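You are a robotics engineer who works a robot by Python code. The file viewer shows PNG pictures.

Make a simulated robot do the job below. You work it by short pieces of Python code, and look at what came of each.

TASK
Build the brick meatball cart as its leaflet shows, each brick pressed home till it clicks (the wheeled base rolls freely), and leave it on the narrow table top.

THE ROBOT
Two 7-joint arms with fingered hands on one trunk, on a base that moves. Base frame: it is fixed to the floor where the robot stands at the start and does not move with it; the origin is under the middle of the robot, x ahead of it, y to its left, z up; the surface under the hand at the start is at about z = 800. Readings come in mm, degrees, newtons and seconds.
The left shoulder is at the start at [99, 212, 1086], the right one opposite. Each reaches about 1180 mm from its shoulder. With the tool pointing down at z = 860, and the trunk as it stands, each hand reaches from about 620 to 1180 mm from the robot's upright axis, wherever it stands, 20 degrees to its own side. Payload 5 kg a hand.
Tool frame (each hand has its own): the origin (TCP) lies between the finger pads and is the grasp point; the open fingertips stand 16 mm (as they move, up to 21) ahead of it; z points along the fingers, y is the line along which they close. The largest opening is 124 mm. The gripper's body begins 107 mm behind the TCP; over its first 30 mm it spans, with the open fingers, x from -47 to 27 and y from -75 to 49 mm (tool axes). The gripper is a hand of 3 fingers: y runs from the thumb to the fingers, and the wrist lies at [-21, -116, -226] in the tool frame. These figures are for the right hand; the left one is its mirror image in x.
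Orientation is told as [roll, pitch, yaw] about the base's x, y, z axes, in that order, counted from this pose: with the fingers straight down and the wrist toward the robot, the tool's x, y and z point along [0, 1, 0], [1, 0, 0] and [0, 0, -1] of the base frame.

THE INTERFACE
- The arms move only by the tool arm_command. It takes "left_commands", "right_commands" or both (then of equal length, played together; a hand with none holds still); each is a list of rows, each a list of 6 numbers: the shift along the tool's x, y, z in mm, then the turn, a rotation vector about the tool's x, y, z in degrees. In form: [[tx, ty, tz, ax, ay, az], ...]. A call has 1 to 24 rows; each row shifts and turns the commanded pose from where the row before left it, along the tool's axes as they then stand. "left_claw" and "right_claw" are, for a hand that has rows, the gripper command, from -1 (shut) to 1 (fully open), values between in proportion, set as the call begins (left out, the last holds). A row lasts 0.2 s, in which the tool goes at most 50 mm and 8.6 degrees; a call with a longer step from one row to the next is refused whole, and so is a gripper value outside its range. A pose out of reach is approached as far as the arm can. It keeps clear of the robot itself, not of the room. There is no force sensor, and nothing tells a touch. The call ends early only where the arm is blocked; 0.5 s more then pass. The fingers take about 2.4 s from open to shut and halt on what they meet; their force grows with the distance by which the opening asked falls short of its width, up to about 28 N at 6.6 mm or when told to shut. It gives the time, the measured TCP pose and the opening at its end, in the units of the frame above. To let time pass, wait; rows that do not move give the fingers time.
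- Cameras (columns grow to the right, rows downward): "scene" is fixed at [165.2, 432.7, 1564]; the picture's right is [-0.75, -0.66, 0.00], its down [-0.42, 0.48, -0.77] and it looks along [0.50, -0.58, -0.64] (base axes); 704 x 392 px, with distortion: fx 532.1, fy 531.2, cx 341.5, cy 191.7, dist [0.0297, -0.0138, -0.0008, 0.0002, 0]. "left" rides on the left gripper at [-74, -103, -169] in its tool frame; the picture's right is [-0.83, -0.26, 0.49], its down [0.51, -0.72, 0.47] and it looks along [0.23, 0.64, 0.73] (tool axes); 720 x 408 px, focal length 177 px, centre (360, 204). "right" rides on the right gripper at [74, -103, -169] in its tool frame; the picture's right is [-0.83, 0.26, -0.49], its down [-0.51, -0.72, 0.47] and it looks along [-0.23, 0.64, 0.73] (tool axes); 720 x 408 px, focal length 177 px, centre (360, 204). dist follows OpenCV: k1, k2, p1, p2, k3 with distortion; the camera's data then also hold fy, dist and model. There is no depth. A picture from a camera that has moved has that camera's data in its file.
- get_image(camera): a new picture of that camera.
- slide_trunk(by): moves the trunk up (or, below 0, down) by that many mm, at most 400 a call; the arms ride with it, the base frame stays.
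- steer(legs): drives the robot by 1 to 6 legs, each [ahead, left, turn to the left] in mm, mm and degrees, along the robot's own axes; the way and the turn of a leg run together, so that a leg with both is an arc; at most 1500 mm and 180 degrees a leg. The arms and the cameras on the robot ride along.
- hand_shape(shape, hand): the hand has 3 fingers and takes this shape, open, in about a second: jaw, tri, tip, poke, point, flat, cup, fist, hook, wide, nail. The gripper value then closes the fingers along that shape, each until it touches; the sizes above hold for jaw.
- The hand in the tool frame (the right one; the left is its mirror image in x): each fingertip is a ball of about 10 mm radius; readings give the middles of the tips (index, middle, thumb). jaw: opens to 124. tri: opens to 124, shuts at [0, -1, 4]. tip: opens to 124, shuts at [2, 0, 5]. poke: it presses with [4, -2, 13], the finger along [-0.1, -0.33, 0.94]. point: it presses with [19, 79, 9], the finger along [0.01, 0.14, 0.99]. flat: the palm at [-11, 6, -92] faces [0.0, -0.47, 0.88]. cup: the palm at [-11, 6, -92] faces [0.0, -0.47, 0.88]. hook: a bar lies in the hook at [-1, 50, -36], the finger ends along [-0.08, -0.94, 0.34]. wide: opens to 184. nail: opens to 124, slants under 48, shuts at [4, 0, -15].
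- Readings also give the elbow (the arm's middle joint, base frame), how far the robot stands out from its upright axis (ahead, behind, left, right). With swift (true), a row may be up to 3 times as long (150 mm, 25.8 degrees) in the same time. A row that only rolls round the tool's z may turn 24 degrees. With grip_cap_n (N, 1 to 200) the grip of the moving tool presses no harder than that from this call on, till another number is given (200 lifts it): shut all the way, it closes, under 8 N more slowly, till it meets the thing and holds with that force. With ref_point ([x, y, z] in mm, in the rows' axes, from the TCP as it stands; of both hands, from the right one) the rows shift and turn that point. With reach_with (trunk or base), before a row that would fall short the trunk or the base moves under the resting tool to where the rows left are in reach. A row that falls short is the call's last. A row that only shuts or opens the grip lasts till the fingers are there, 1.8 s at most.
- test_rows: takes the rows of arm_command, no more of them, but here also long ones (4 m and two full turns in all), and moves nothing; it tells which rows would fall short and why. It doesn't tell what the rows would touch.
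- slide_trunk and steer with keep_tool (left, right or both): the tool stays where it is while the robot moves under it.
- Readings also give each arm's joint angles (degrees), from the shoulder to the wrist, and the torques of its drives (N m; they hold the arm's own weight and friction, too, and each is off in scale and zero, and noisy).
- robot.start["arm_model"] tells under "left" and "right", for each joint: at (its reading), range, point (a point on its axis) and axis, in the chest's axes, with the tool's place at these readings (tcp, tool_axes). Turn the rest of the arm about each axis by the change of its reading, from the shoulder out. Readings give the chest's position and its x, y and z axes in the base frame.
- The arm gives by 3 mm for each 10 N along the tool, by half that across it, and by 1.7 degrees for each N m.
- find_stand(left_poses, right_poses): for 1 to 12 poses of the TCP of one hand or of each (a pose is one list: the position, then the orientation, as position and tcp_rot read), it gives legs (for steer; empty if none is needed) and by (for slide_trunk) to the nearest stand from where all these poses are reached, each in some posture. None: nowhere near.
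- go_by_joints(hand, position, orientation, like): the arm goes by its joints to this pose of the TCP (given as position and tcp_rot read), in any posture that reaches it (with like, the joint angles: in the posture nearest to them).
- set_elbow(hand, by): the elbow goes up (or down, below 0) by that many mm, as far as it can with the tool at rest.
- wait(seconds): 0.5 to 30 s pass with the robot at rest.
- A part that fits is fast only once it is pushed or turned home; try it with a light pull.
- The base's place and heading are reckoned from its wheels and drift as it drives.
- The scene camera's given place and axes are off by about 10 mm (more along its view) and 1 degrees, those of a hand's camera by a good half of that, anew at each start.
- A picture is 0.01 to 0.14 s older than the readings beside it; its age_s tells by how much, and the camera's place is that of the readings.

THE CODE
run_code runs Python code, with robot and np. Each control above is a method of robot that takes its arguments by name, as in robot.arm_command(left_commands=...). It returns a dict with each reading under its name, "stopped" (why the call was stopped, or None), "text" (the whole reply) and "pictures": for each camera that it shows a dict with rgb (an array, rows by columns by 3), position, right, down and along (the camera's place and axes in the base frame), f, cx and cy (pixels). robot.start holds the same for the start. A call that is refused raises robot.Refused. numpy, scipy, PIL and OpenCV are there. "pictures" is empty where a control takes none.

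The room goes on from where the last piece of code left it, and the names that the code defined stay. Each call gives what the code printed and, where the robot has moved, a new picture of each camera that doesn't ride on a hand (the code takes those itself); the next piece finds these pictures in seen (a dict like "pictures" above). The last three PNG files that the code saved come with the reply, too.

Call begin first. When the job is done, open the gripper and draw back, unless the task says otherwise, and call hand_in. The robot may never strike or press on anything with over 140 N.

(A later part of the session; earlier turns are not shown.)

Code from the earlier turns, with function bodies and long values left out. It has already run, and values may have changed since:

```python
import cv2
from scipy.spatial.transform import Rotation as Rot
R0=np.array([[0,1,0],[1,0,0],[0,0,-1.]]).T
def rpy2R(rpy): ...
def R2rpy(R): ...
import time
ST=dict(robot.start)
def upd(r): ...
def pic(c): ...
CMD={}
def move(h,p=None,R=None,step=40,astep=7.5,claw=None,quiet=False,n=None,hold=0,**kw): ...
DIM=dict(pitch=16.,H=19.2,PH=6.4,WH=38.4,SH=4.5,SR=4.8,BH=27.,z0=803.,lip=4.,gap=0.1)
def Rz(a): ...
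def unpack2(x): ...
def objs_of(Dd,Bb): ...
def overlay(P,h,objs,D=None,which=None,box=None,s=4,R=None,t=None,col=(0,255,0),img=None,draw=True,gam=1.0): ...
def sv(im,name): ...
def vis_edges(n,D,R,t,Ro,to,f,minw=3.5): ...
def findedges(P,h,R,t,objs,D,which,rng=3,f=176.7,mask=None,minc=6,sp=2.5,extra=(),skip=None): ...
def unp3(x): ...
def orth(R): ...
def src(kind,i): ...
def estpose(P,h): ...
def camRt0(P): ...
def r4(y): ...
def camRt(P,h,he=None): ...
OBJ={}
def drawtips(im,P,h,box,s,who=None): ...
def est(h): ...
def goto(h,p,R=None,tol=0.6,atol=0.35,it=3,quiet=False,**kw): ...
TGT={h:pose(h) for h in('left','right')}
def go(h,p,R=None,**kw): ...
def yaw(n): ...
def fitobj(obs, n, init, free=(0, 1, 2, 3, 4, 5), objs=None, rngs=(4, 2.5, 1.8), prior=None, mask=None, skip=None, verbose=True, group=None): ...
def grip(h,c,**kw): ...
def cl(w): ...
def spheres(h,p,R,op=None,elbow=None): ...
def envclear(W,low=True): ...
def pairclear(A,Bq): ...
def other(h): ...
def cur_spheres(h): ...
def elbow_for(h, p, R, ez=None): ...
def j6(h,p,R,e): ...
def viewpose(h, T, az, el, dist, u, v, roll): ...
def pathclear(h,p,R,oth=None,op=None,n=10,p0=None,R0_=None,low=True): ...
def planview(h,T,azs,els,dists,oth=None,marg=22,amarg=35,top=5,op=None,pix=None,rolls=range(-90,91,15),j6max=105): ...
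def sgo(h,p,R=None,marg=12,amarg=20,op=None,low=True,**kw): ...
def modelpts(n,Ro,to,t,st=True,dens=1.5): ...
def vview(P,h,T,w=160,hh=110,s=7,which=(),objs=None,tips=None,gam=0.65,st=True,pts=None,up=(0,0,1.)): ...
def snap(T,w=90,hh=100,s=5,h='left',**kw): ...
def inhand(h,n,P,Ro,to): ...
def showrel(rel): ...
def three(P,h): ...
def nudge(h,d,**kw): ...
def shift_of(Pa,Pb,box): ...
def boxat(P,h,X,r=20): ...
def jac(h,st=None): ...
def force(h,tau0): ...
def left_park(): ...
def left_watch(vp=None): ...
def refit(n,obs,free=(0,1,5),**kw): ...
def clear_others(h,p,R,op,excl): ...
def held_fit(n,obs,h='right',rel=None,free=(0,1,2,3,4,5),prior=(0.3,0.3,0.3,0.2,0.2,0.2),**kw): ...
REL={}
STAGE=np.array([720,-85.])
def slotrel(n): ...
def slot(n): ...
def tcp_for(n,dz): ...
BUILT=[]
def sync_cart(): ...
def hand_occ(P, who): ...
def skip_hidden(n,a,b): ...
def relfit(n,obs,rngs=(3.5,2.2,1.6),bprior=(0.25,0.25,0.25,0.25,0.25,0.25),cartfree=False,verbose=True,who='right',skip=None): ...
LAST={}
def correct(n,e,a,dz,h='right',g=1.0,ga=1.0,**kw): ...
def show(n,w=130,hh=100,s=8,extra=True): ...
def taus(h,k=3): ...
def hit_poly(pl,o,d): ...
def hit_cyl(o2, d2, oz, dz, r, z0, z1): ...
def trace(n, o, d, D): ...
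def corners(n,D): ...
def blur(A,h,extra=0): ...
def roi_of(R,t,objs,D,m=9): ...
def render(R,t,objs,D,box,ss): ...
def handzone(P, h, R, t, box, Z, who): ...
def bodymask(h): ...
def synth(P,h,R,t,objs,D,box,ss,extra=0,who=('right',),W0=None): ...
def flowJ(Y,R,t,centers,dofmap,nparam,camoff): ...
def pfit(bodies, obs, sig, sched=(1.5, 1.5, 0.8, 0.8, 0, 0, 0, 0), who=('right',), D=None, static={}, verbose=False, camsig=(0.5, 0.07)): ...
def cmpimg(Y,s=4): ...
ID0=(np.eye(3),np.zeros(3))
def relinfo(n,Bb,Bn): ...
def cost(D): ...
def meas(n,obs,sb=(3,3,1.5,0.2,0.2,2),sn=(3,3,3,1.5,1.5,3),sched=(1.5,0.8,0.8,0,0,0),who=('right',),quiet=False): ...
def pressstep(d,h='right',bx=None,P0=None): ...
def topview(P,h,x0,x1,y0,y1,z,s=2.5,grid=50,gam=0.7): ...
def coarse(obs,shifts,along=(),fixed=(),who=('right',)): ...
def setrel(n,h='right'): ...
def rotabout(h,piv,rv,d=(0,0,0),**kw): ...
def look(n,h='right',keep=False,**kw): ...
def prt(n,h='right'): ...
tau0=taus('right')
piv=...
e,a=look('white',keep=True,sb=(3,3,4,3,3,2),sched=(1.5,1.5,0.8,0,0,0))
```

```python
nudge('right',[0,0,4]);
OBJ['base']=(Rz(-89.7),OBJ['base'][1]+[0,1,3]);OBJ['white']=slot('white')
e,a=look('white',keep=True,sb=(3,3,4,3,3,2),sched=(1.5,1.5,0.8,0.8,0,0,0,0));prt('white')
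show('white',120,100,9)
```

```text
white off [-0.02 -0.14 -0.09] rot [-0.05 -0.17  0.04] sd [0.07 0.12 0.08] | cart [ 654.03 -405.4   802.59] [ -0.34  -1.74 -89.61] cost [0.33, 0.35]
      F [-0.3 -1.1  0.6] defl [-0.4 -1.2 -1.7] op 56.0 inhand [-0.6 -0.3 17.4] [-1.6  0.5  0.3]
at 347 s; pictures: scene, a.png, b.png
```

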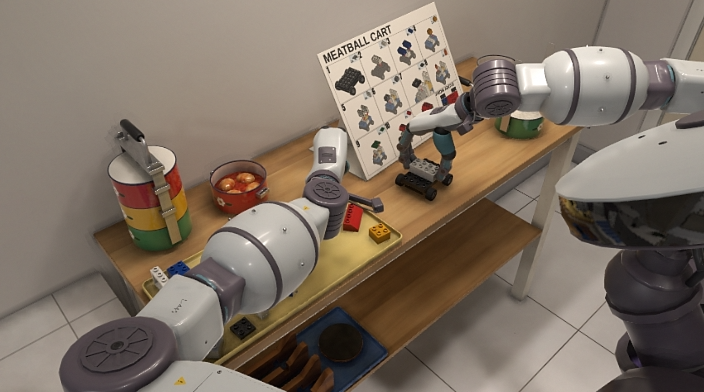

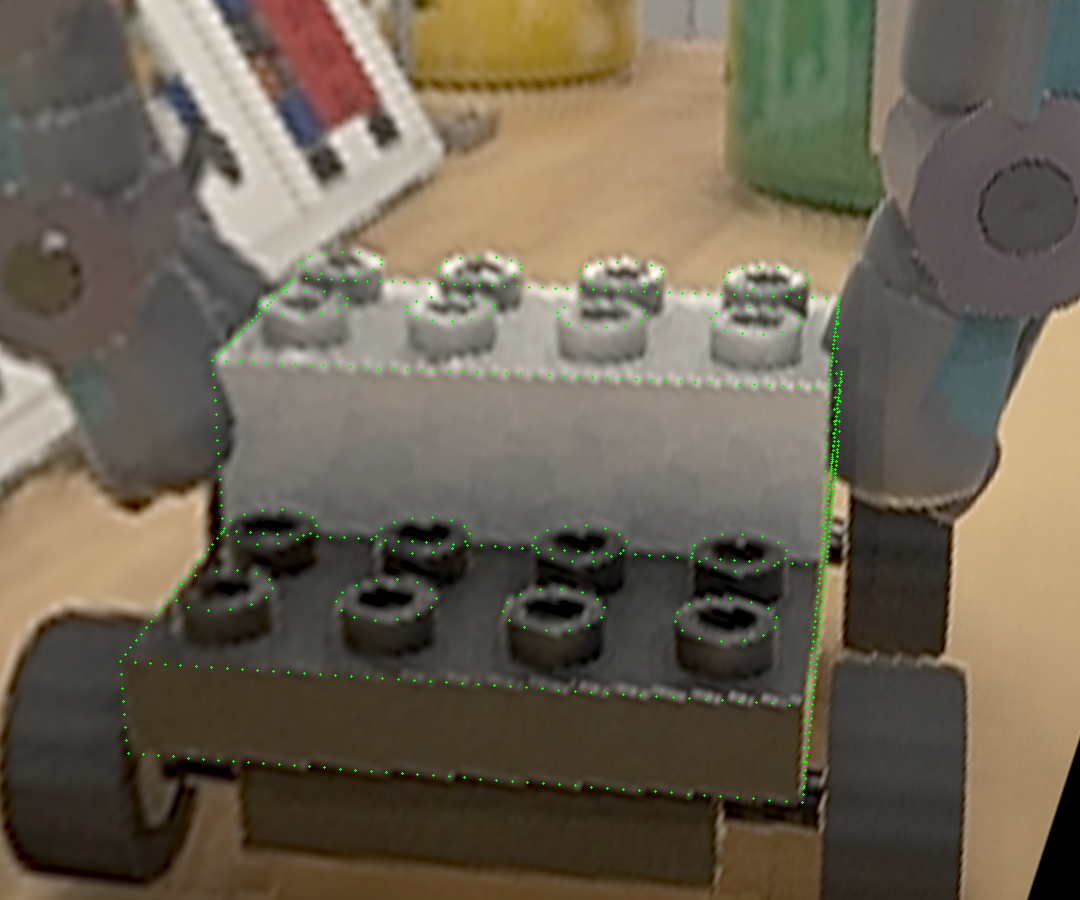

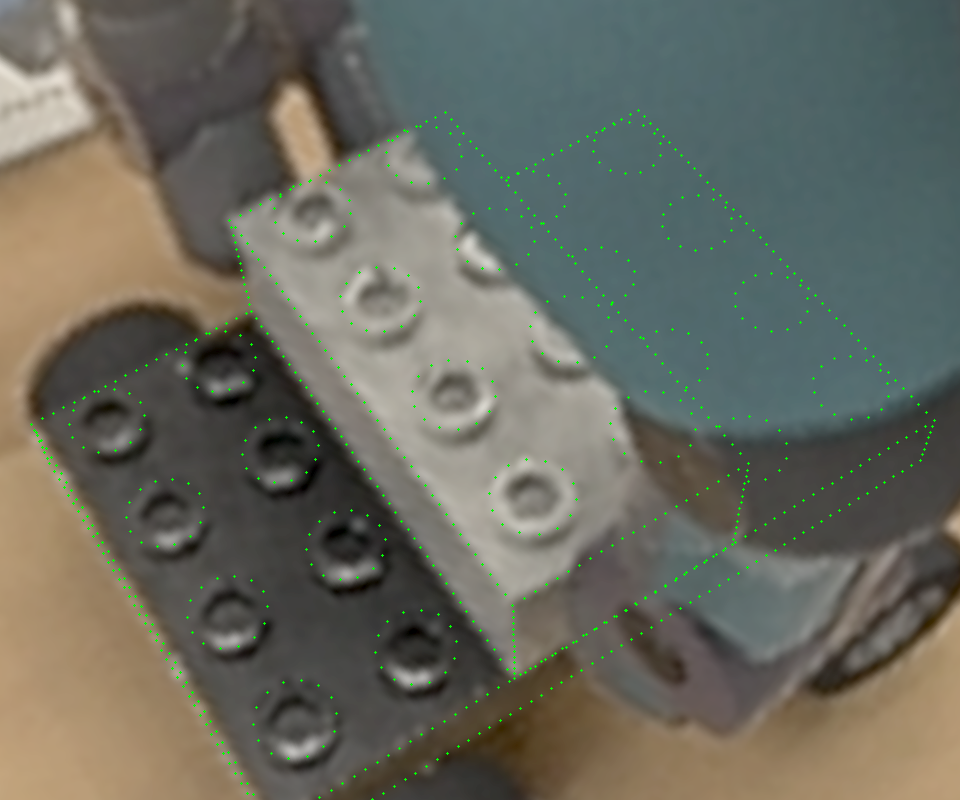

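```python
BUILT.append('white')
rotabout('right',OBJ['white'][1],[-1.7,0,0],[0,45,2],step=8)
nudge('right',[0,0,-4]);nudge('right',[0,0,-3.5])
OBJ['base']=(Rz(-89.7),np.array([654.2,-360,799.2]));sync_cart()
obs=[(pic('right'),'right'),(pic('left'),'left')];meas(None,obs,sb=(3,3,3,2,2,2),sched=(1.5,1.5,0.8,0.8,0,0));prt('white')
grip('right',cl(66));grip('right',cl(80))
nudge('right',[0,0,50],step=10)
obs=[(pic('right'),'right'),(pic('left'),'left')];meas(None,obs,sched=(1.5,1.5,0.8,0.8,0,0))
print(LAST['Y'][0]['cost'])
left_park()
n='blueA';c=OBJ[n][1]
sgo('right',[660,-300,930],[0,0,0],it=0,quiet=True)
P=sgo('right',list(c[:2]+Rz(yaw(n))[:2,:2]@[10,-45])+[890],[0,0,yaw(n)],it=0)
def pre(n,obs,sig=(2,2,0.4,0.1,0.1,3),sched=(1.5,0.8,0,0,0),who=('right',),near=110):
    st={m:v for m,v in OBJ.items() if m!=n and np.linalg.norm(v[1]-OBJ[n][1])<near}
    Bs,Cs,Cv,Ys=pfit([(OBJ[n],{n:ID0})],obs,[sig],sched=sched,static=st,who=who,camsig=(0.2,0.03));OBJ[n]=Bs[0];LAST['Y']=Ys
    print(n,Bs[0][1],Rot.from_matrix(Bs[0][0]).as_euler('xyz',degrees=True),[Y and round(float(Y['cost']),2) for Y in Ys])
print(c,yaw(n));pre(n,[(P,'right')])
c=OBJ[n][1];print(clear_others('right',[c[0],c[1],820],[0,0,yaw(n)],76,[n]))
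sv(vview(P,'right',c,160,140,6,[n,'winA']),'a.png')
```

```text
cart [ 653.5  -358.39  799.91] [ -0.11  -1.31 -89.67] cost [0.47, 0.27]
      F [-1.4 -0.4  1.8] defl [-1.4  0.7  0.7] op 56.0 inhand [-0.6 -0.3 17.4] [-1.6  0.5  0.3]
right open 65.2 [[11.4, 42.1, 4.9], [-11.6, 43.1, 4.6], [0.0, -45.0, 3.3]]
right open 77.0 [[11.5, 48.2, 4.9], [-11.3, 49.9, 5.1], [-0.1, -50.8, 2.7]]
cart [ 653.77 -357.64  799.38] [  0.01  -0.42 -89.75] cost [0.42, 0.31]
0.4216060061945413
left at [ 698.17  431.29 1010.14] [ -0.12 -15.17 -20.12] res [-1.83  1.29  0.14] its 0 cmd-p [0. 0. 0.] open 8.0 q [148.  88. -98. 116.  88. -50.  11.]
right at [720.63  -7.63 890.47] [ 0.02  0.14 36.31] res [ 1.56 -1.74  0.47] its 0 cmd-p [0. 0. 0.] open 77.2 q [127.  42. -87. 115.  68. -64.  42.]
[684.47  24.58 803.08] 36.10313994859018
blueA [683.8   24.31 803.05] [ 0.    0.01 35.88] [0.25]
{'table': 2.0, 'tiffin': 147.9, 'pot': 161.1, 'gpot': 557.7, 'leaf': 304.8, 'wall': 277.1, 'bricks': -4.8}
at 364 s; pictures: scene, a.png
```

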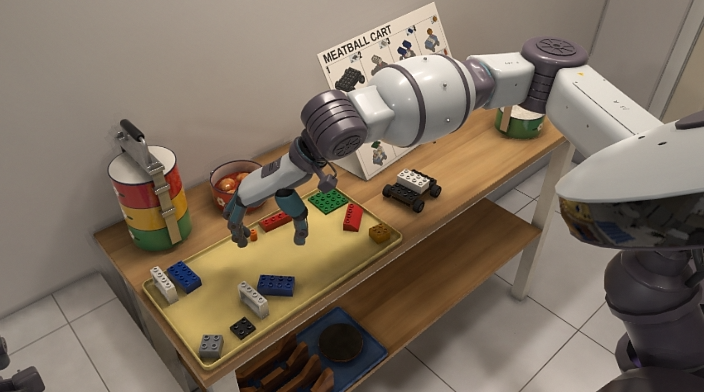

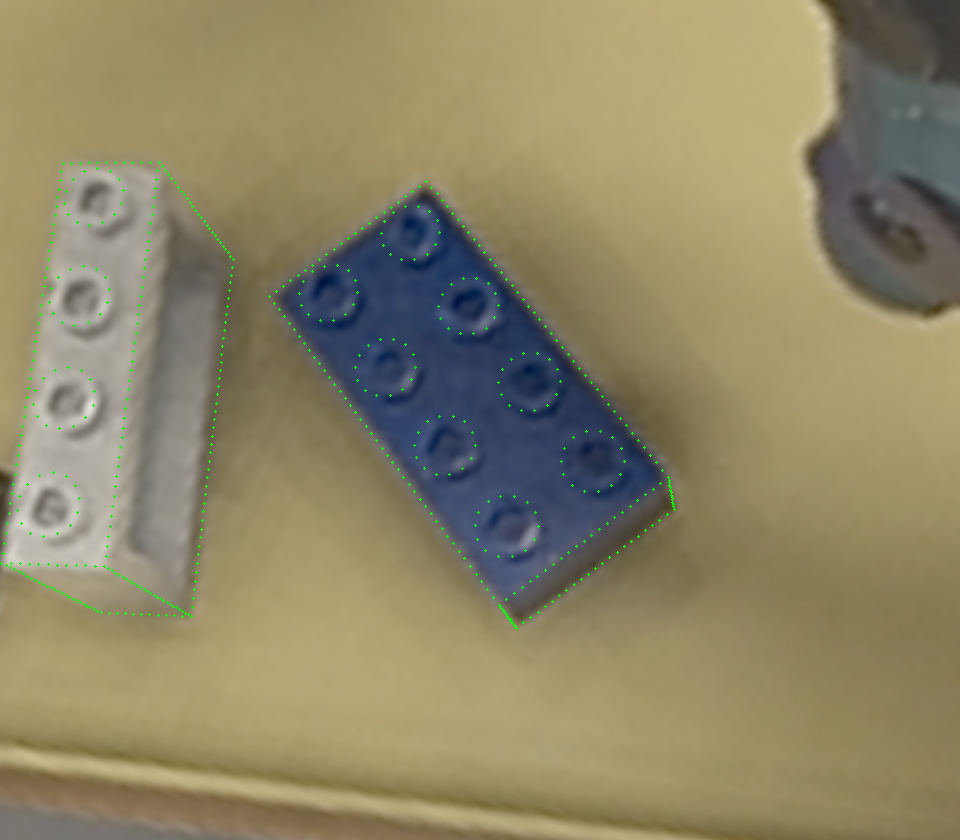

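```python
def shape_(s,h='right',w=None):
    upd(robot.hand_shape(shape=s,hand=h));upd(robot.wait(seconds=0.5));print(s,ST[h+'_opening'],ST[h+'_fingertips'])
    if w: grip(h,cl(w))
def hfit(n,obs,h='right',sig=(1.5,1.5,1.5,2,2,2),sched=(1.5,0.8,0,0,0)):
    P=[o[0] for o in obs if o[1]==h][0];p,R=estpose(P,h);OBJ[n]=(R@REL[n][0],p+R@REL[n][1])
    pre(n,obs,sig,sched,who=(h,));REL[n]=inhand(h,n,P,*OBJ[n]);showrel(REL[n])
def grasp(n,hy,w,zt,h='right',sq=9,extra=12,off=(0,0,0),lift=8,up=32):
    c=OBJ[n][1]+Rz(hy)@np.array(off,float);R=rpy2R([0,0,hy])
    go(h,[c[0],c[1],c[2]+zt+up+20],R,it=0,claw=cl(w+extra),quiet=True)
    go(h,[c[0],c[1],c[2]+zt+up-10],R,it=2,step=12,quiet=True)
    P=go(h,[c[0],c[1],c[2]+zt],step=6)
    grip(h,cl(w+1));grip(h,cl(w-sq))
    P=pic(h);REL[n]=inhand(h,n,P,*OBJ[n]);showrel(REL[n])
    if lift:
        nudge(h,[0,0,lift]);upd(robot.wait(seconds=0.5));P=pic(h);hfit(n,[(P,h)],h);print('open',ST[h+'_opening'])
    return P
def putdown(n,xy,hy,w,h='right',zs=803.,up=55,zc=875):
    R=rpy2R([0,0,hy]);o=R@REL[n][1];p=np.array([xy[0],xy[1],zs])-o
    go(h,[p[0],p[1],max(zc,p[2]+20)],R,step=20,astep=5,it=0,quiet=True)
    go(h,p+[0,0,8],step=10,it=2,quiet=True);t0_=taus(h)
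    nudge(h,[0,0,-8.7],step=3);P=pic(h);pe,Re=estpose(P,h);print('down at',pe-p,'F',force(h,t0_))
    if pe[2]-p[2]>0.5 and force(h,t0_)[2]<2: nudge(h,[0,0,-1.2])
    OBJ[n]=(Re@REL[n][0],np.r_[(pe+Re@REL[n][1])[:2],zs]);OBJ[n]=(Rz(yaw(n)),OBJ[n][1])
    grip(h,cl(w+2));grip(h,cl(w+14));nudge(h,[0,0,up],step=12)
shape_('tip',w=76)
P=grasp('blueA',yaw('blueA'),64,17.5)
sv(vview(P,'right',OBJ['blueA'][1],140,120,7,['blueA','winA'],tips='right'),'a.png')
```

```text
tip 116.7 [[-0.5, 69.4, 3.4], [-13.4, -3.6, -56.6], [-0.6, -73.4, 2.1]]
right open 75.3 [[-0.3, 48.4, 5.1], [-13.4, -3.6, -56.6], [1.2, -48.0, 3.9]]
right at [683.24  23.84 819.57] [ 0.09 -0.08 36.27] res [-0.55 -0.47 -0.98] its 3 cmd-p [0.29 0.71 2.52] open 76.2 q [122.  40. -90. 119.  58. -63.  50.]
right open 61.2 [[-0.3, 39.5, 5.5], [-13.2, -3.2, -58.6], [0.2, -42.2, 3.7]]
right open 57.3 [[0.3, 38.6, 4.3], [-13.1, -3.0, -70.9], [0.8, -41.3, 4.1]]
   in hand: t [ 0.41  0.68 17.15] rot [-0.1   0.14 -0.36]
blueA [682.7   23.93 811.23] [ 2.48 -0.97 36.38] [0.18]
   in hand: t [ 0.84 -0.3  17.21] rot [ 2.42 -0.9   0.11]
open 57.3
at 379 s; pictures: scene, a.png
```

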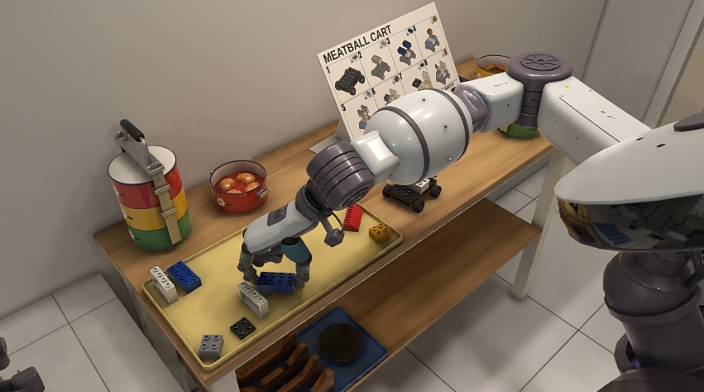

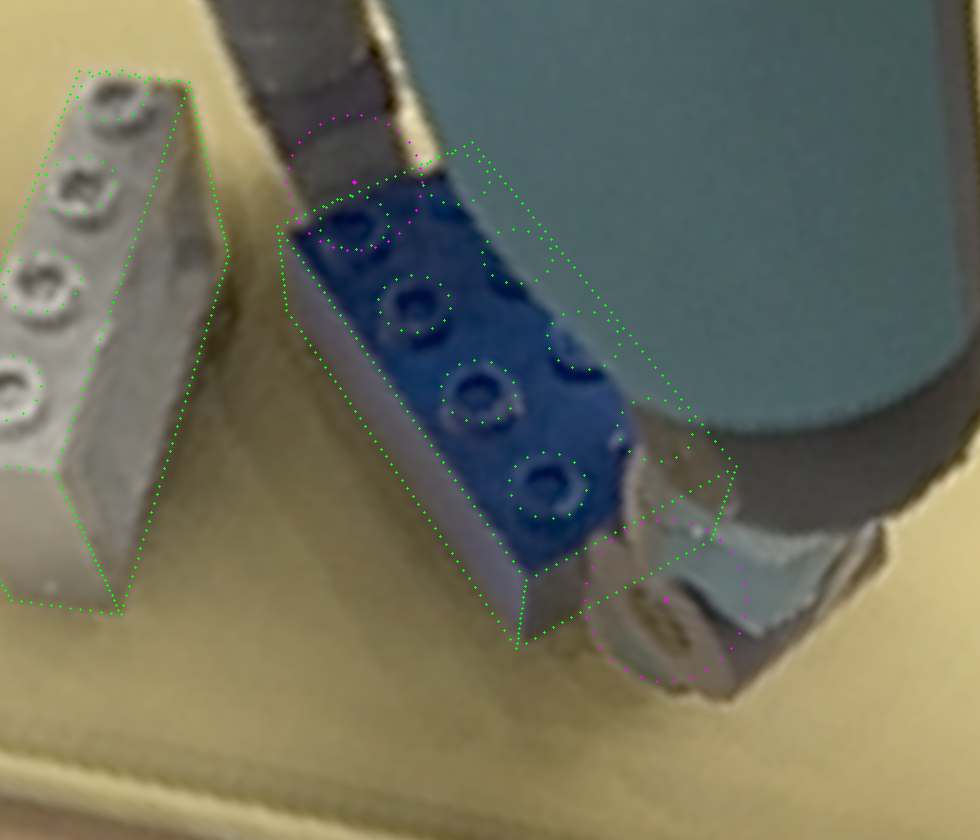

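```python
n='blueA'
nudge('right',[5,-30,12],step=12)
putdown(n,STAGE,0,64,zc=850,up=60)
shape_('tri',w=76)
P=go('right',[STAGE[0]+10,STAGE[1]-45,885],[0,0,0],it=0,quiet=True);pre(n,[(P,'right')])
P=grasp(n,yaw(n),64,18,sq=11)
nudge('right',[0,0,60],step=15)
def to_cart(n,dz=30,hy=0,vp=None):
    p,R=tcp_for(n,dz);print('target',p,R2rpy(R))
    go('right',[p[0],p[1],max(p[2]+15,TGT['right'][0][2])],[0,0,hy],step=25,astep=5,it=0,quiet=True)
    OBJ.pop(n,None);left_watch(vp)
    go('right',p,[0,0,R2rpy(R)[2]],step=10,it=1,quiet=True)
to_cart(n,26)
e,a=look(n,sn=(2,2,2,1,1,1.5));showrel(REL[n]);show(n,130,110,8)
```

```text
down at [-0.84  0.2   0.22] F [-0.07  0.07  2.42]
right open 65.3 [[0.3, 44.0, 5.3], [-12.3, -4.0, -56.8], [0.2, -44.1, 3.4]]
right open 79.7 [[-0.3, 47.5, 6.1], [-12.3, -4.0, -56.8], [0.2, -49.8, 2.9]]
tri 123.8 [[12.5, 70.8, 4.1], [-12.6, 72.2, 5.2], [0.0, -72.0, 2.7]]
right open 76.6 [[12.0, 47.0, 5.4], [-11.7, 48.0, 5.0], [0.1, -49.9, 4.1]]
blueA [718.34 -85.74 802.92] [ 0.    0.02 -0.17] [0.36]
right at [718.25 -84.44 820.99] [-0.03 -0.16 -0.31] res [-0.09  1.3   0.07] its 3 cmd-p [1.04 1.46 2.71] open 77.0 q [122.  45. -90. 121.  49. -81.  80.]
right open 64.8 [[12.6, 41.9, 4.0], [-12.1, 42.1, 4.9], [0.4, -43.3, 3.5]]
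right open 56.3 [[11.9, 37.5, 4.6], [-12.8, 38.2, 4.6], [0.1, -39.1, 4.0]]
   in hand: t [-1.3   0.04 18.11] rot [0.03 0.13 0.14]
blueA [718.98 -85.51 811.94] [ 0.05 -0.53  0.28] [0.28]
   in hand: t [-0.28  0.12 18.11] rot [ 0.15 -0.39  0.57]
open 56.8
target [ 653.91 -388.94  875.73] [-0.57  0.38 -0.32]
left at [ 806.99 -277.82  880.04] [ -4.6  -48.65 -44.81] res [ 2.38 -2.27  1.19] its 0 cmd-p [0. 0. 0.] open 8.0 q [116.  20. -96.  99. -15. -32. 101.]
blueA off [-0.6  -0.63 26.65] rot [ 0.18  0.04 -0.3 ] sd [0.09 0.12 0.07] | cart [ 653.58 -357.51  799.15] [ -0.01  -0.3  -89.91] cost [0.38, 0.38]
   in hand: t [-0.36 -0.87 17.98] rot [-0.03  0.2   0.11]
at 420 s; pictures: scene, a.png, b.png
```

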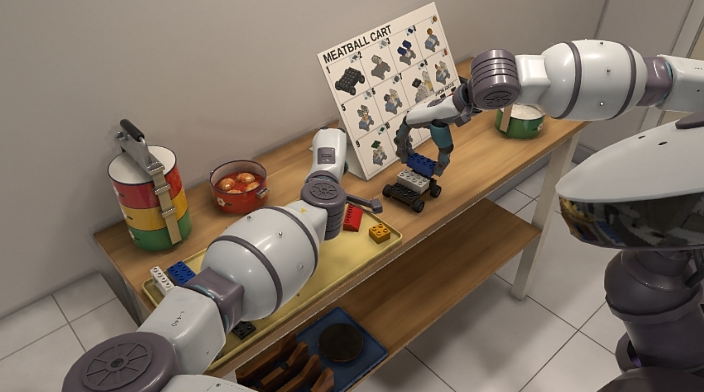

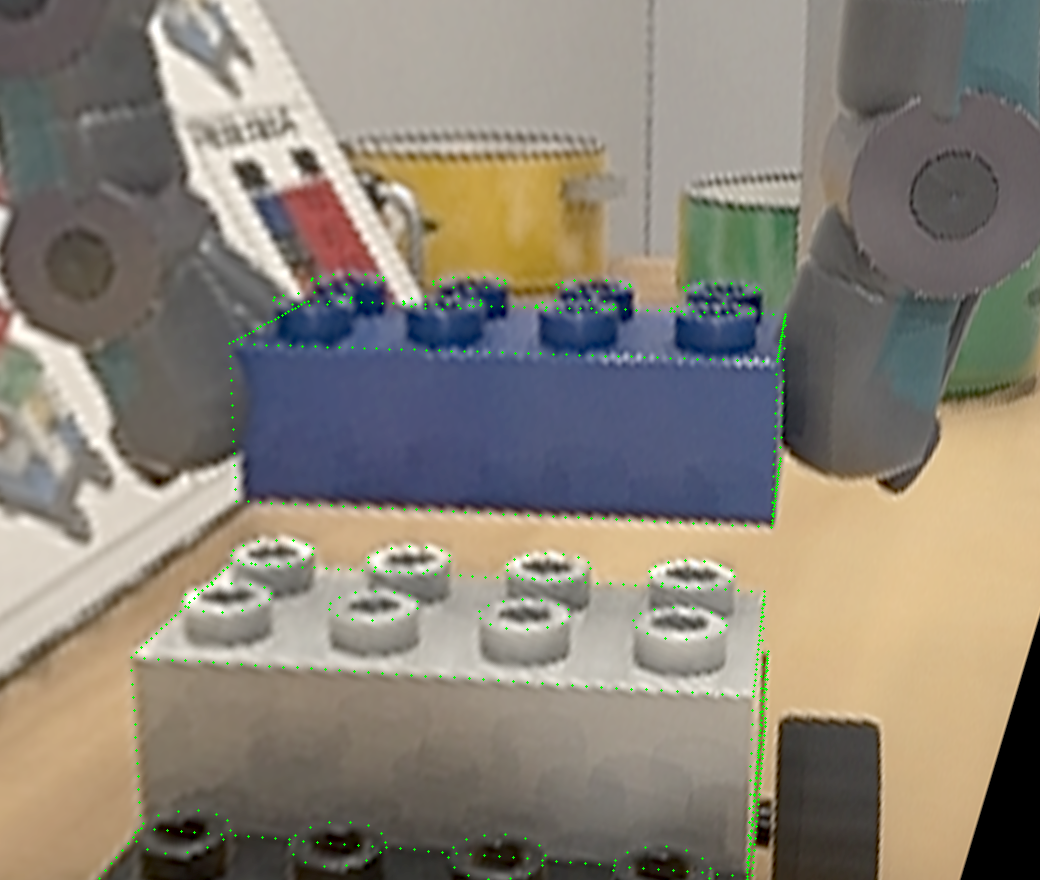

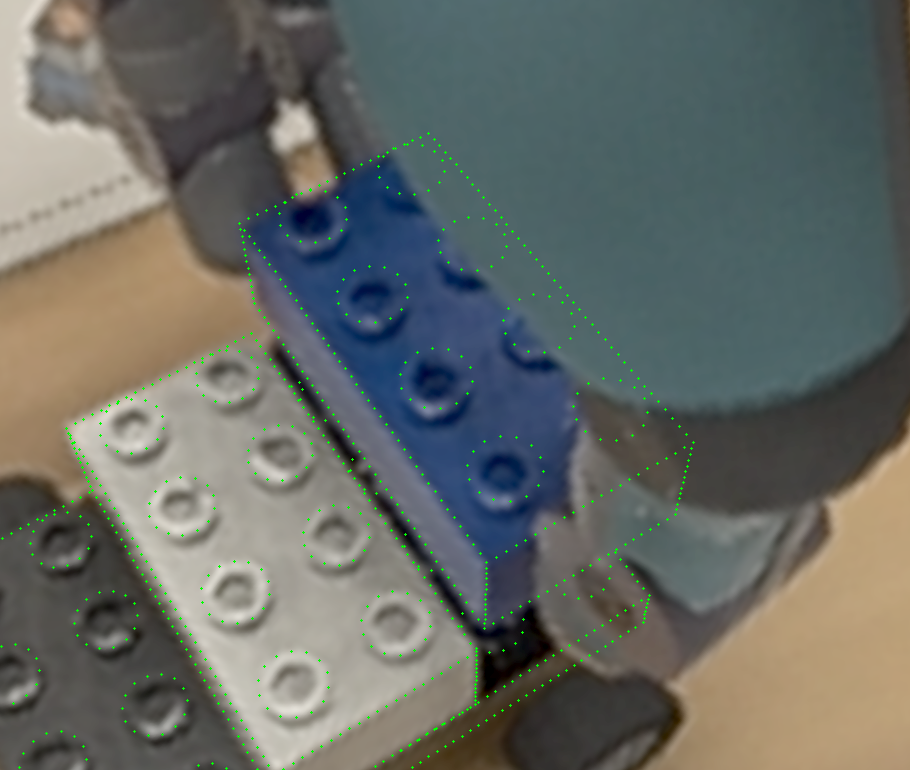

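```python
def correct(n,e,a,want,h='right',g=1.0,ga=1.0,**kw):
    dR=Rot.from_rotvec(-np.array(a)*ga,degrees=True).as_matrix();arm=CMD[h][1]@REL[n][1]
    d=-(e-np.array(want,float))*g+arm-dR@arm
    move(h,CMD[h][0]+d,dR@CMD[h][1],quiet=True,step=kw.pop('step',5),**kw);TGT[h]=(TGT[h][0]+d,dR@TGT[h][1])
SN=(1.5,1.5,1.5,0.7,0.7,1)
correct(n,e,a,[0,-2.5,24]);e,a=look(n,sn=SN)
correct(n,e,a,[0,-2,9],ga=0.7);e,a=look(n,sn=SN)
correct(n,e,a,[0,0.3,7],ga=0.7);e,a=look(n,sn=SN);tau0=taus('right');prt(n)
show(n,130,110,8)
```

```text
blueA off [-0.55 -2.27 24.91] rot [ 0.44  0.3  -0.23] sd [0.09 0.12 0.07] | cart [ 653.36 -357.27  798.77] [ -0.03  -0.25 -89.92] cost [0.4, 0.36]
blueA off [ 0.07 -2.36  8.13] rot [-0.14  0.45  0.12] sd [0.08 0.13 0.06] | cart [ 653.43 -357.71  799.04] [ -0.05  -0.22 -89.89] cost [0.4, 0.38]
blueA off [-0.35  0.76  6.38] rot [-0.61  0.15 -0.07] sd [0.08 0.14 0.06] | cart [ 653.   -357.12  799.21] [ -0.05  -0.27 -89.94] cost [0.54, 0.39]
      F [-0. -0. -0.] defl [-0.7 -0.7 -1.2] op 56.4 inhand [ 0.7 -1.8 16.8] [-0.5  0.7 -0.2]
at 422 s; pictures: scene, a.png, b.png
```

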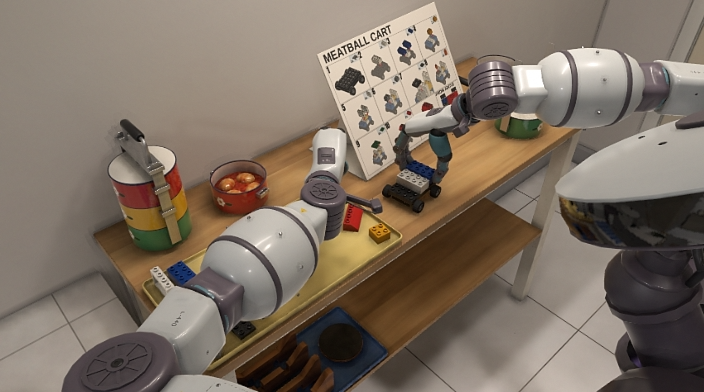

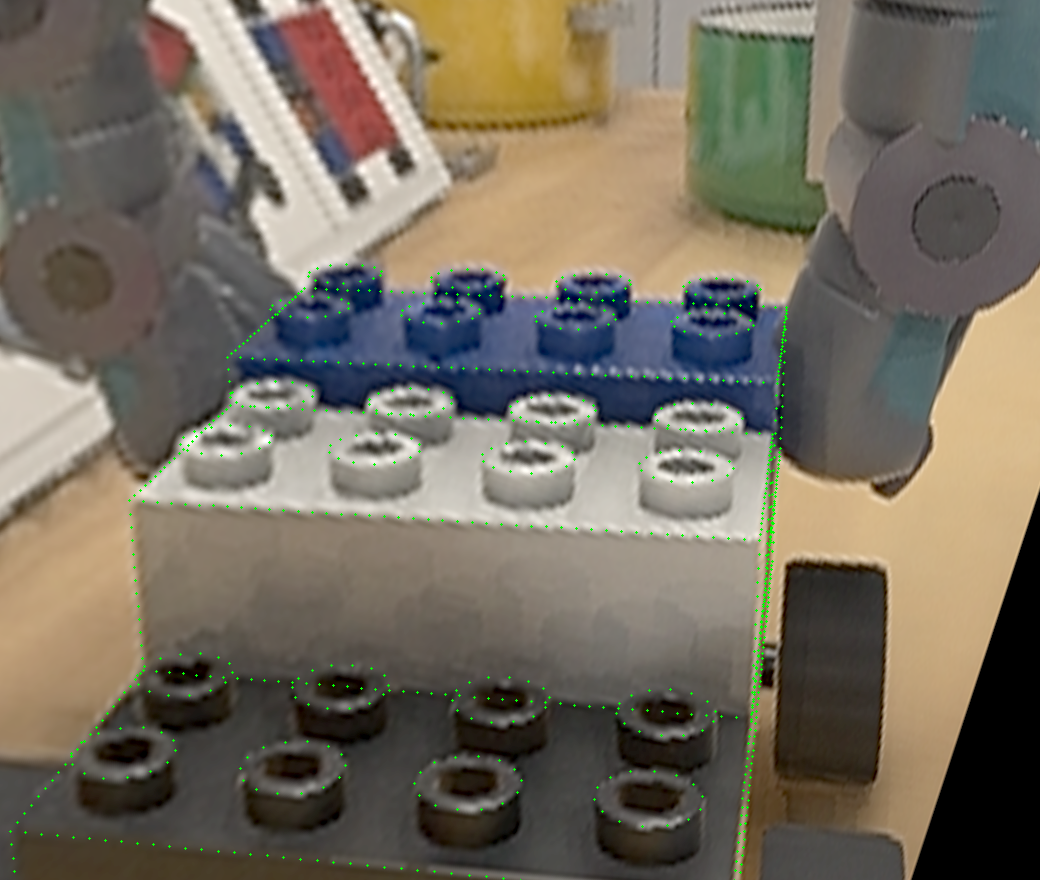

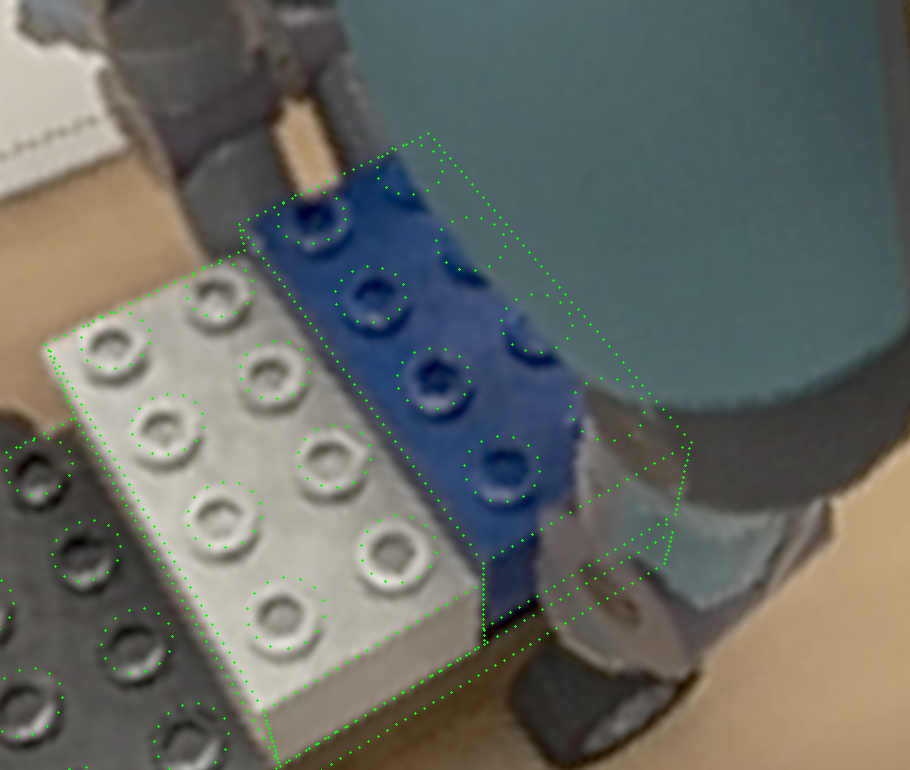

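```python
def pfit(bodies,obs,sig,sched=(1.5,1.5,0.8,0.8,0,0,0,0),who=('right',),D=None,static={},verbose=False,camsig=(0.6,0.07),tol=0.035,maxit=8):
    D=D or DIM;nb=len(bodies);npar=6*nb+6*len(obs);x=np.zeros(npar);cams=[camRt(P,h) for P,h in obs]
    pr=1/np.r_[np.ravel(sig),np.tile([camsig[0]]*3+[camsig[1]]*3,len(obs))]**2;dR=lambda v:Rot.from_rotvec(v,degrees=True).as_matrix()
    def PO(x):
        B=[(dR(x[6*i+3:6*i+6])@b[0][0],b[0][1]+x[6*i:6*i+3]) for i,b in enumerate(bodies)];o=6*nb
        return B,[(dR(x[o+6*i+3:o+6*i+6])@R,t+x[o+6*i:o+6*i+3]) for i,(R,t) in enumerate(cams)]
    levels=sorted(set(sched),reverse=True);nit=0
    for ex in levels:
      prev=None
      for it in range(maxit if ex==0 else 4):
        B,C=PO(x);objs={};dm=[];nit+=1
        for i,(b,(Rb,tb)) in enumerate(zip(bodies,B)):
            for m,(Rg,tg) in b[1].items(): objs[m]=(Rb@Rg,tb+Rb@tg);dm.append(6*i)
        core=dict(objs)
        for m,v in static.items(): objs[m]=v;dm.append(None)
        Hs=np.diag(pr);g=-pr*x;Ys=[]
        for j,((P,h),(R,t)) in enumerate(zip(obs,C)):
            box=roi_of(R,t,core,D);area=(box[2]-box[0])*(box[3]-box[1])
            if box[2]-box[0]<10 or box[3]-box[1]<10: Ys.append(None);continue
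            Y=synth(P,h,R,t,objs,D,box,(1 if ex>1 else 2) if area>25000 else (2 if ex>1 else 3),ex,who);Ys.append(Y)
            if Y is None: continue
            J=flowJ(Y,R,t,{6*i:B[i][1] for i in range(nb)},dm,npar,6*nb+6*j).reshape(-1,npar);w=np.repeat(Y['w'],3)/25/(1+ex*ex)
            Hs=Hs+J.T@(J*w[:,None]);g=g+J.T@(w*Y['r'].ravel())
        dx=np.linalg.solve(Hs,g);k=1.5
        if prev is not None:
            rho=(dx@Hs@prev)/(prev@Hs@prev);k=float(np.clip(kprev/max(1-rho,0.1),0.8,3.5))
        x=x+dx*k;prev=dx;kprev=k
        if verbose: print(ex,k,x[:6*nb],[Y and round(Y['cost'],3) for Y in Ys])
        if np.abs(dx*k).max()<(tol if ex==0 else 0.2*ex): break
    B,C=PO(x);LAST['nit']=nit
    return B,C,np.linalg.inv(Hs),Ys
t0=time.time()
e,a=look(n,sn=SN);prt(n);print(time.time()-t0,LAST['nit'])
for G_ in(2.2,):
    GAM=G_;e,a=look(n,sn=SN);prt(n)
sv(cmpimg(LAST['Y'][0],6),'a.png');sv(cmpimg(LAST['Y'][1],2),'b.png')
```

```text
blueA off [-0.17 -0.44  6.12] rot [-0.7   0.28  0.02] sd [0.08 0.13 0.06] | cart [ 653.04 -356.71  799.01] [ -0.05  -0.27 -89.97] cost [0.37, 0.38]
      F [-0. -0. -0.] defl [-0.7 -0.7 -1.2] op 56.4 inhand [ 0.3 -1.4 17.7] [-0.6  0.8 -0.1]
21.72509002685547 13
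blueA off [-0.2   0.17  6.37] rot [-0.68  0.16 -0.01] sd [0.09 0.17 0.07] | cart [ 653.03 -356.78  798.93] [ -0.09  -0.23 -89.96] cost [0.27, 0.26]
      F [-0. -0. -0.] defl [-0.7 -0.7 -1.2] op 56.4 inhand [ 1.  -1.5 17.4] [-0.5  0.7 -0.1]
at 422 s; pictures: a.png, b.png
```

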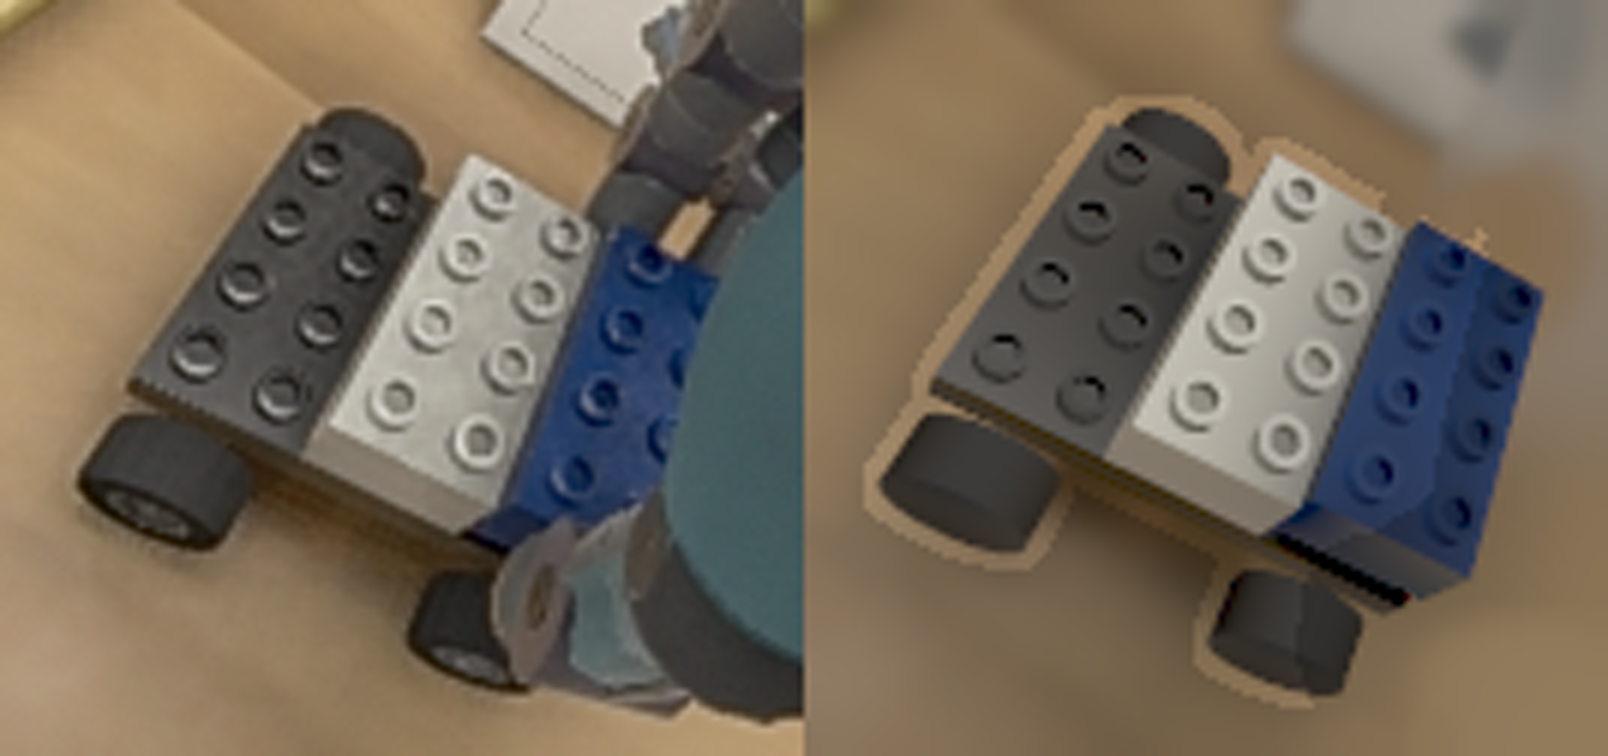

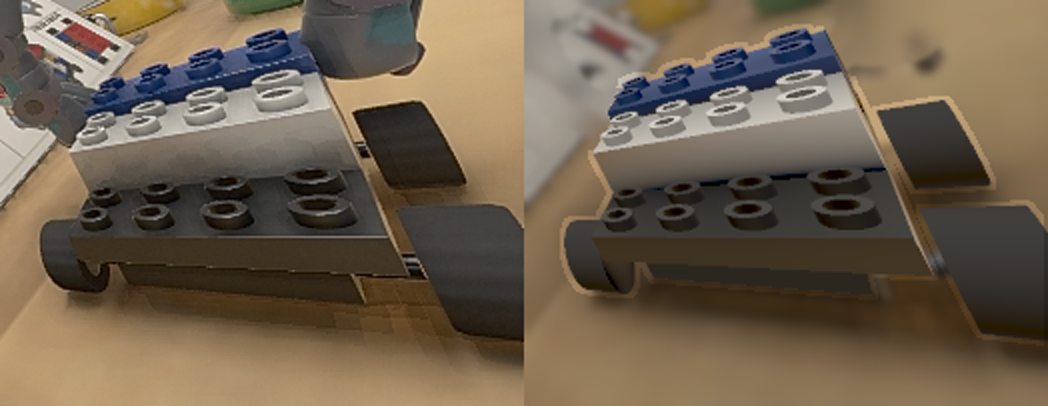

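```python
GAM=2.0
SB=(2,2,1.5,0.3,1.5,1.5)
def push(n,steps,h='right',stop=0.35,slip=2.5,fmax=34,level=0.5,sn=(1.5,1.5,2,2,1,1)):
    global e,a
    z0=REL[n][1][2]
    for d in steps:
        rotabout(h,OBJ[n][1],[np.clip(-a[0]*level,-1.5,1.5),np.clip(-a[1]*level,-1,1),0] if 0.3<e[2]<3.6 else [0,0,0],[0,0,-d])
        P=pic(h);p,R=estpose(P,h);Rn,tn=OBJ[n];zz=max((p+R@REL[n][1])[2],slot(n)[1][2]);OBJ[n]=(Rn,np.r_[tn[:2],min(zz,tn[2])])
        e,a=look(n,h,keep=True,sb=(2,2,1.5,1.5,0.3,1.5),sn=sn,sched=(0.8,0));prt(n,h)
        if e[2]<stop: return 'down'
        if REL[n][1][2]<z0-slip: return 'slip'
        if force(h,tau0)[2]>fmax: return 'force'
    return 'more'
print(push(n,[2,2,2.5,2.5]))
show(n,130,110,8)
```

```text
blueA off [ 0.27 -1.17  4.51] rot [-0.13  0.18 -0.13] sd [0.08 0.14 0.06] | cart [ 653.01 -354.68  798.88] [ -0.08  -0.25 -89.98] cost [0.34, 0.29]
      F [ 0.6  0.3 -0.5] defl [-0.3 -0.5 -1.3] op 56.4 inhand [ 1.4 -1.5 17.3] [ 0.   0.7 -0.2]
blueA off [-0.   -0.92  4.32] rot [ 0.57  0.   -0.46] sd [0.08 0.15 0.07] | cart [ 653.16 -354.77  798.99] [ -0.08  -0.23 -89.92] cost [0.35, 0.29]
      F [1.6 0.8 4.1] defl [-0.3 -0.9  0.4] op 56.4 inhand [ 1.8 -1.5 17. ] [ 0.7  0.6 -0.6]
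blueA off [-0.05 -0.64  4.34] rot [ 0.76 -0.05 -0.  ] sd [0.08 0.16 0.07] | cart [ 653.47 -354.77  799.07] [ -0.08  -0.23 -89.91] cost [0.35, 0.28]
      F [0.  0.1 7.7] defl [ 0.1 -0.7  2.6] op 57.0 inhand [ 1.6 -1.5 16.6] [ 1.   0.5 -0. ]
blueA off [-0.14 -0.27  4.44] rot [ 0.7   0.24 -0.47] sd [0.08 0.15 0.06] | cart [ 653.32 -354.03  798.91] [ -0.09  -0.19 -89.87] cost [0.32, 0.34]
      F [ 0.7  1.1 11.2] defl [-0.4  0.2  4.6] op 57.1 inhand [ 2.2 -1.6 16.3] [ 0.9  1.  -0.5]
more
at 425 s; pictures: scene, a.png, b.png
```

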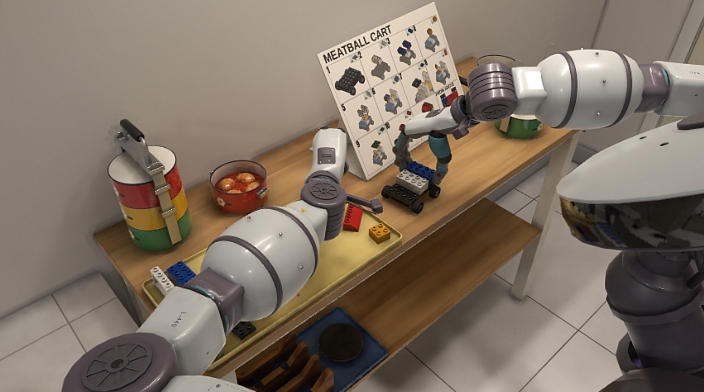

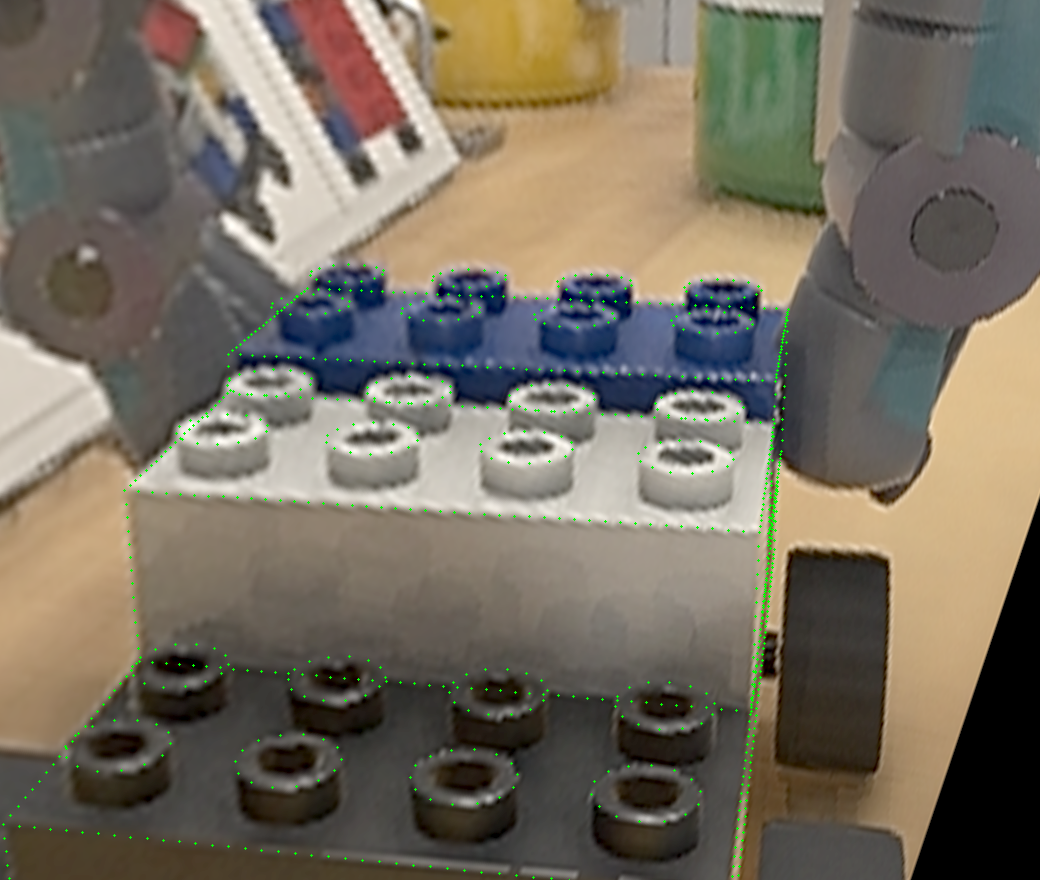

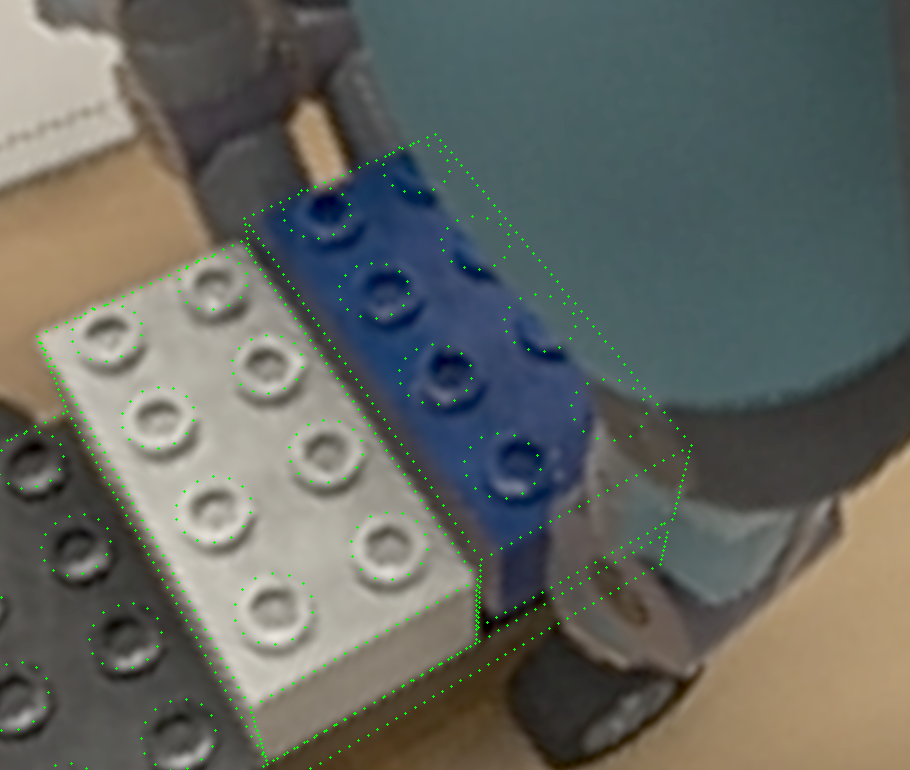

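```python
import inspect,re
def synth(P,h,R,t,objs,D,box,ss,extra=0,who=('right',),W0=None):
    x0,y0,x1,y1=box;Hh,Ww=y1-y0,x1-x0;I=((P['rgb'][y0:y1,x0:x1]/255.)**GAM).astype(np.float32)
    if extra: I=cv2.GaussianBlur(I,(0,0),extra)
    Z,ID,FT=render(R,t,objs,D,box,ss);dn=lambda A:cv2.resize(A.astype(np.float32),(Ww,Hh),interpolation=cv2.INTER_AREA)
    Zr=Z.reshape(Hh,ss,Ww,ss).transpose(0,2,1,3).reshape(Hh,Ww,-1);k=Zr.argmin(-1);Zp=np.take_along_axis(Zr,k[...,None],-1)[...,0]
    Op=np.take_along_axis(ID.reshape(Hh,ss,Ww,ss).transpose(0,2,1,3).reshape(Hh,Ww,-1),k[...,None],-1)[...,0]//16
    rad=1+int(extra*1.5);Zf=Zp.copy();Of=Op.copy();Zpad=np.pad(Zp,rad,constant_values=np.inf);Opad=np.pad(Op,rad,constant_values=-1)
    for dy in range(-rad,rad+1):
        for dx in range(-rad,rad+1):
            z=Zpad[rad+dy:rad+dy+Hh,rad+dx:rad+dx+Ww];o=Opad[rad+dy:rad+dy+Hh,rad+dx:rad+dx+Ww];m=(z<Zf-1.5)&(o!=Of);Zf=np.where(m,z,Zf);Of=np.where(m,o,Of)
    hz,hall=handzone(P,h,R,t,box,np.where(np.isfinite(Zp),Zp,1e4),who)
    near=cv2.dilate(np.isfinite(Zf).astype(np.uint8),np.ones((3,3),np.uint8))>0
    cb=blur(dn(ID<0),h,extra);pure=(~near&~hall).astype(np.float32);BG=0;Wt=0
    for sg,wg in((2.,1.),(6.,0.02),(20.,1e-4)):
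        BG=BG+wg*cv2.GaussianBlur(I*pure[...,None],(0,0),sg);Wt=Wt+wg*cv2.GaussianBlur(pure,(0,0),sg)
    BG=BG/(Wt[...,None]+1e-12);BV=cv2.GaussianBlur(((I-BG)**2).sum(-1)*pure,(0,0),3)/(cv2.GaussianBlur(pure,(0,0),3)+1e-4)
    bad=hz|(dn((ID%16==15)&(ID>=0))>0.95)|(hall&(cb>0.03))
    use=np.isfinite(Zf)&~bad;use[:2]=0;use[-2:]=0;use[:,:2]=0;use[:,-2:]=0
    if use.sum()<50: return None
    from scipy import sparse
    idx=np.full(use.shape,-1);idx[use]=np.arange(use.sum());cols=[];rid=[];ri=[];ci=[];va=[];mg=3+int(extra*3)
    from scipy.ndimage import find_objects
    for c,sl in enumerate(find_objects(ID+1)):
        if sl is None: continue
        j0,j1=max(0,sl[0].start//ss-mg),min(Hh,sl[0].stop//ss+1+mg);i0,i1=max(0,sl[1].start//ss-mg),min(Ww,sl[1].stop//ss+1+mg)
        m=(ID[j0*ss:j1*ss,i0*ss:i1*ss]==c).astype(np.float32);ms=m.sum()
        if ms<2: continue
        f=FT[j0*ss:j1*ss,i0*ss:i1*ss];f0,f1=f[...,0],f[...,1];L=[m,m*f0,m*f1]+([m*f0*f1,m*(f0*f0-f1*f1)] if ms>60*ss*ss else []);ix=idx[j0:j1,i0:i1]
        for q,a in enumerate(L):
            b=blur(cv2.resize(a,(i1-i0,j1-j0),interpolation=cv2.INTER_AREA),h,extra);g=(np.abs(b)>1e-3)&(ix>=0)
            ri.append(ix[g]);ci.append(np.full(g.sum(),len(cols)));va.append(b[g]);cols.append((j0,j1,i0,i1,b));rid.append(1e-2 if q==0 else 0.5)
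    if not cols: return None
    Au=sparse.csr_matrix((np.concatenate(va).astype(float),(np.concatenate(ri),np.concatenate(ci))),shape=(use.sum(),len(cols)));y=(I-cb[...,None]*BG)[use].astype(float)
    Il=cv2.GaussianBlur(I.mean(-1),(0,0),1.0)[use];sig=0.001+0.025*np.sqrt(Il)+0.035*Il;sig=np.sqrt(sig**2+2*(BV*np.clip(cb,0,1))[use]);w=1/sig**2
    for it in range(3):
        Aw=Au.multiply(w[:,None]).tocsr();co=np.linalg.solve((Aw.T@Au).toarray()+np.diag(rid)*np.median(w),Aw.T@y);r=y-Au@co;rr=(r**2).mean(1)/sig**2;w=1/sig**2/(1+rr/(2.5 if extra<0.8 else 5))
    S=cb[...,None]*BG
    for (j0,j1,i0,i1,b),cc in zip(cols,co): S[j0:j1,i0:i1]+=b[...,None]*cc.astype(np.float32)
    return dict(I=I,S=S,use=use,w=w,r=r,Zf=Zf,Of=Of,cost=np.log1p(rr/2).mean(),box=box)
nudge('right',[0,0,6])
REL[n]=(R0.T@Rz(0.1),np.array([-0.4,-0.9,17.5]));t0=time.time()
e,a=look(n,sn=SN,sched=(1.5,0.8,0));prt(n);print(time.time()-t0,LAST['nit'])
show(n,130,110,8)
```

```text
blueA off [ 0.11 -2.65  3.78] rot [ 0.5  -0.    0.44] sd [0.07 0.13 0.05] | cart [ 653.38 -353.58  799.04] [ -0.06  -0.23 -89.88] cost [0.48, 0.57]
      F [0.7 0.8 3.9] defl [-0.3  0.6 -0.6] op 57.2 inhand [-0.1 -1.4 17.6] [0.7 0.6 0.4]
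13.074369192123413 14
at 425 s; pictures: scene, a.png, b.png
```

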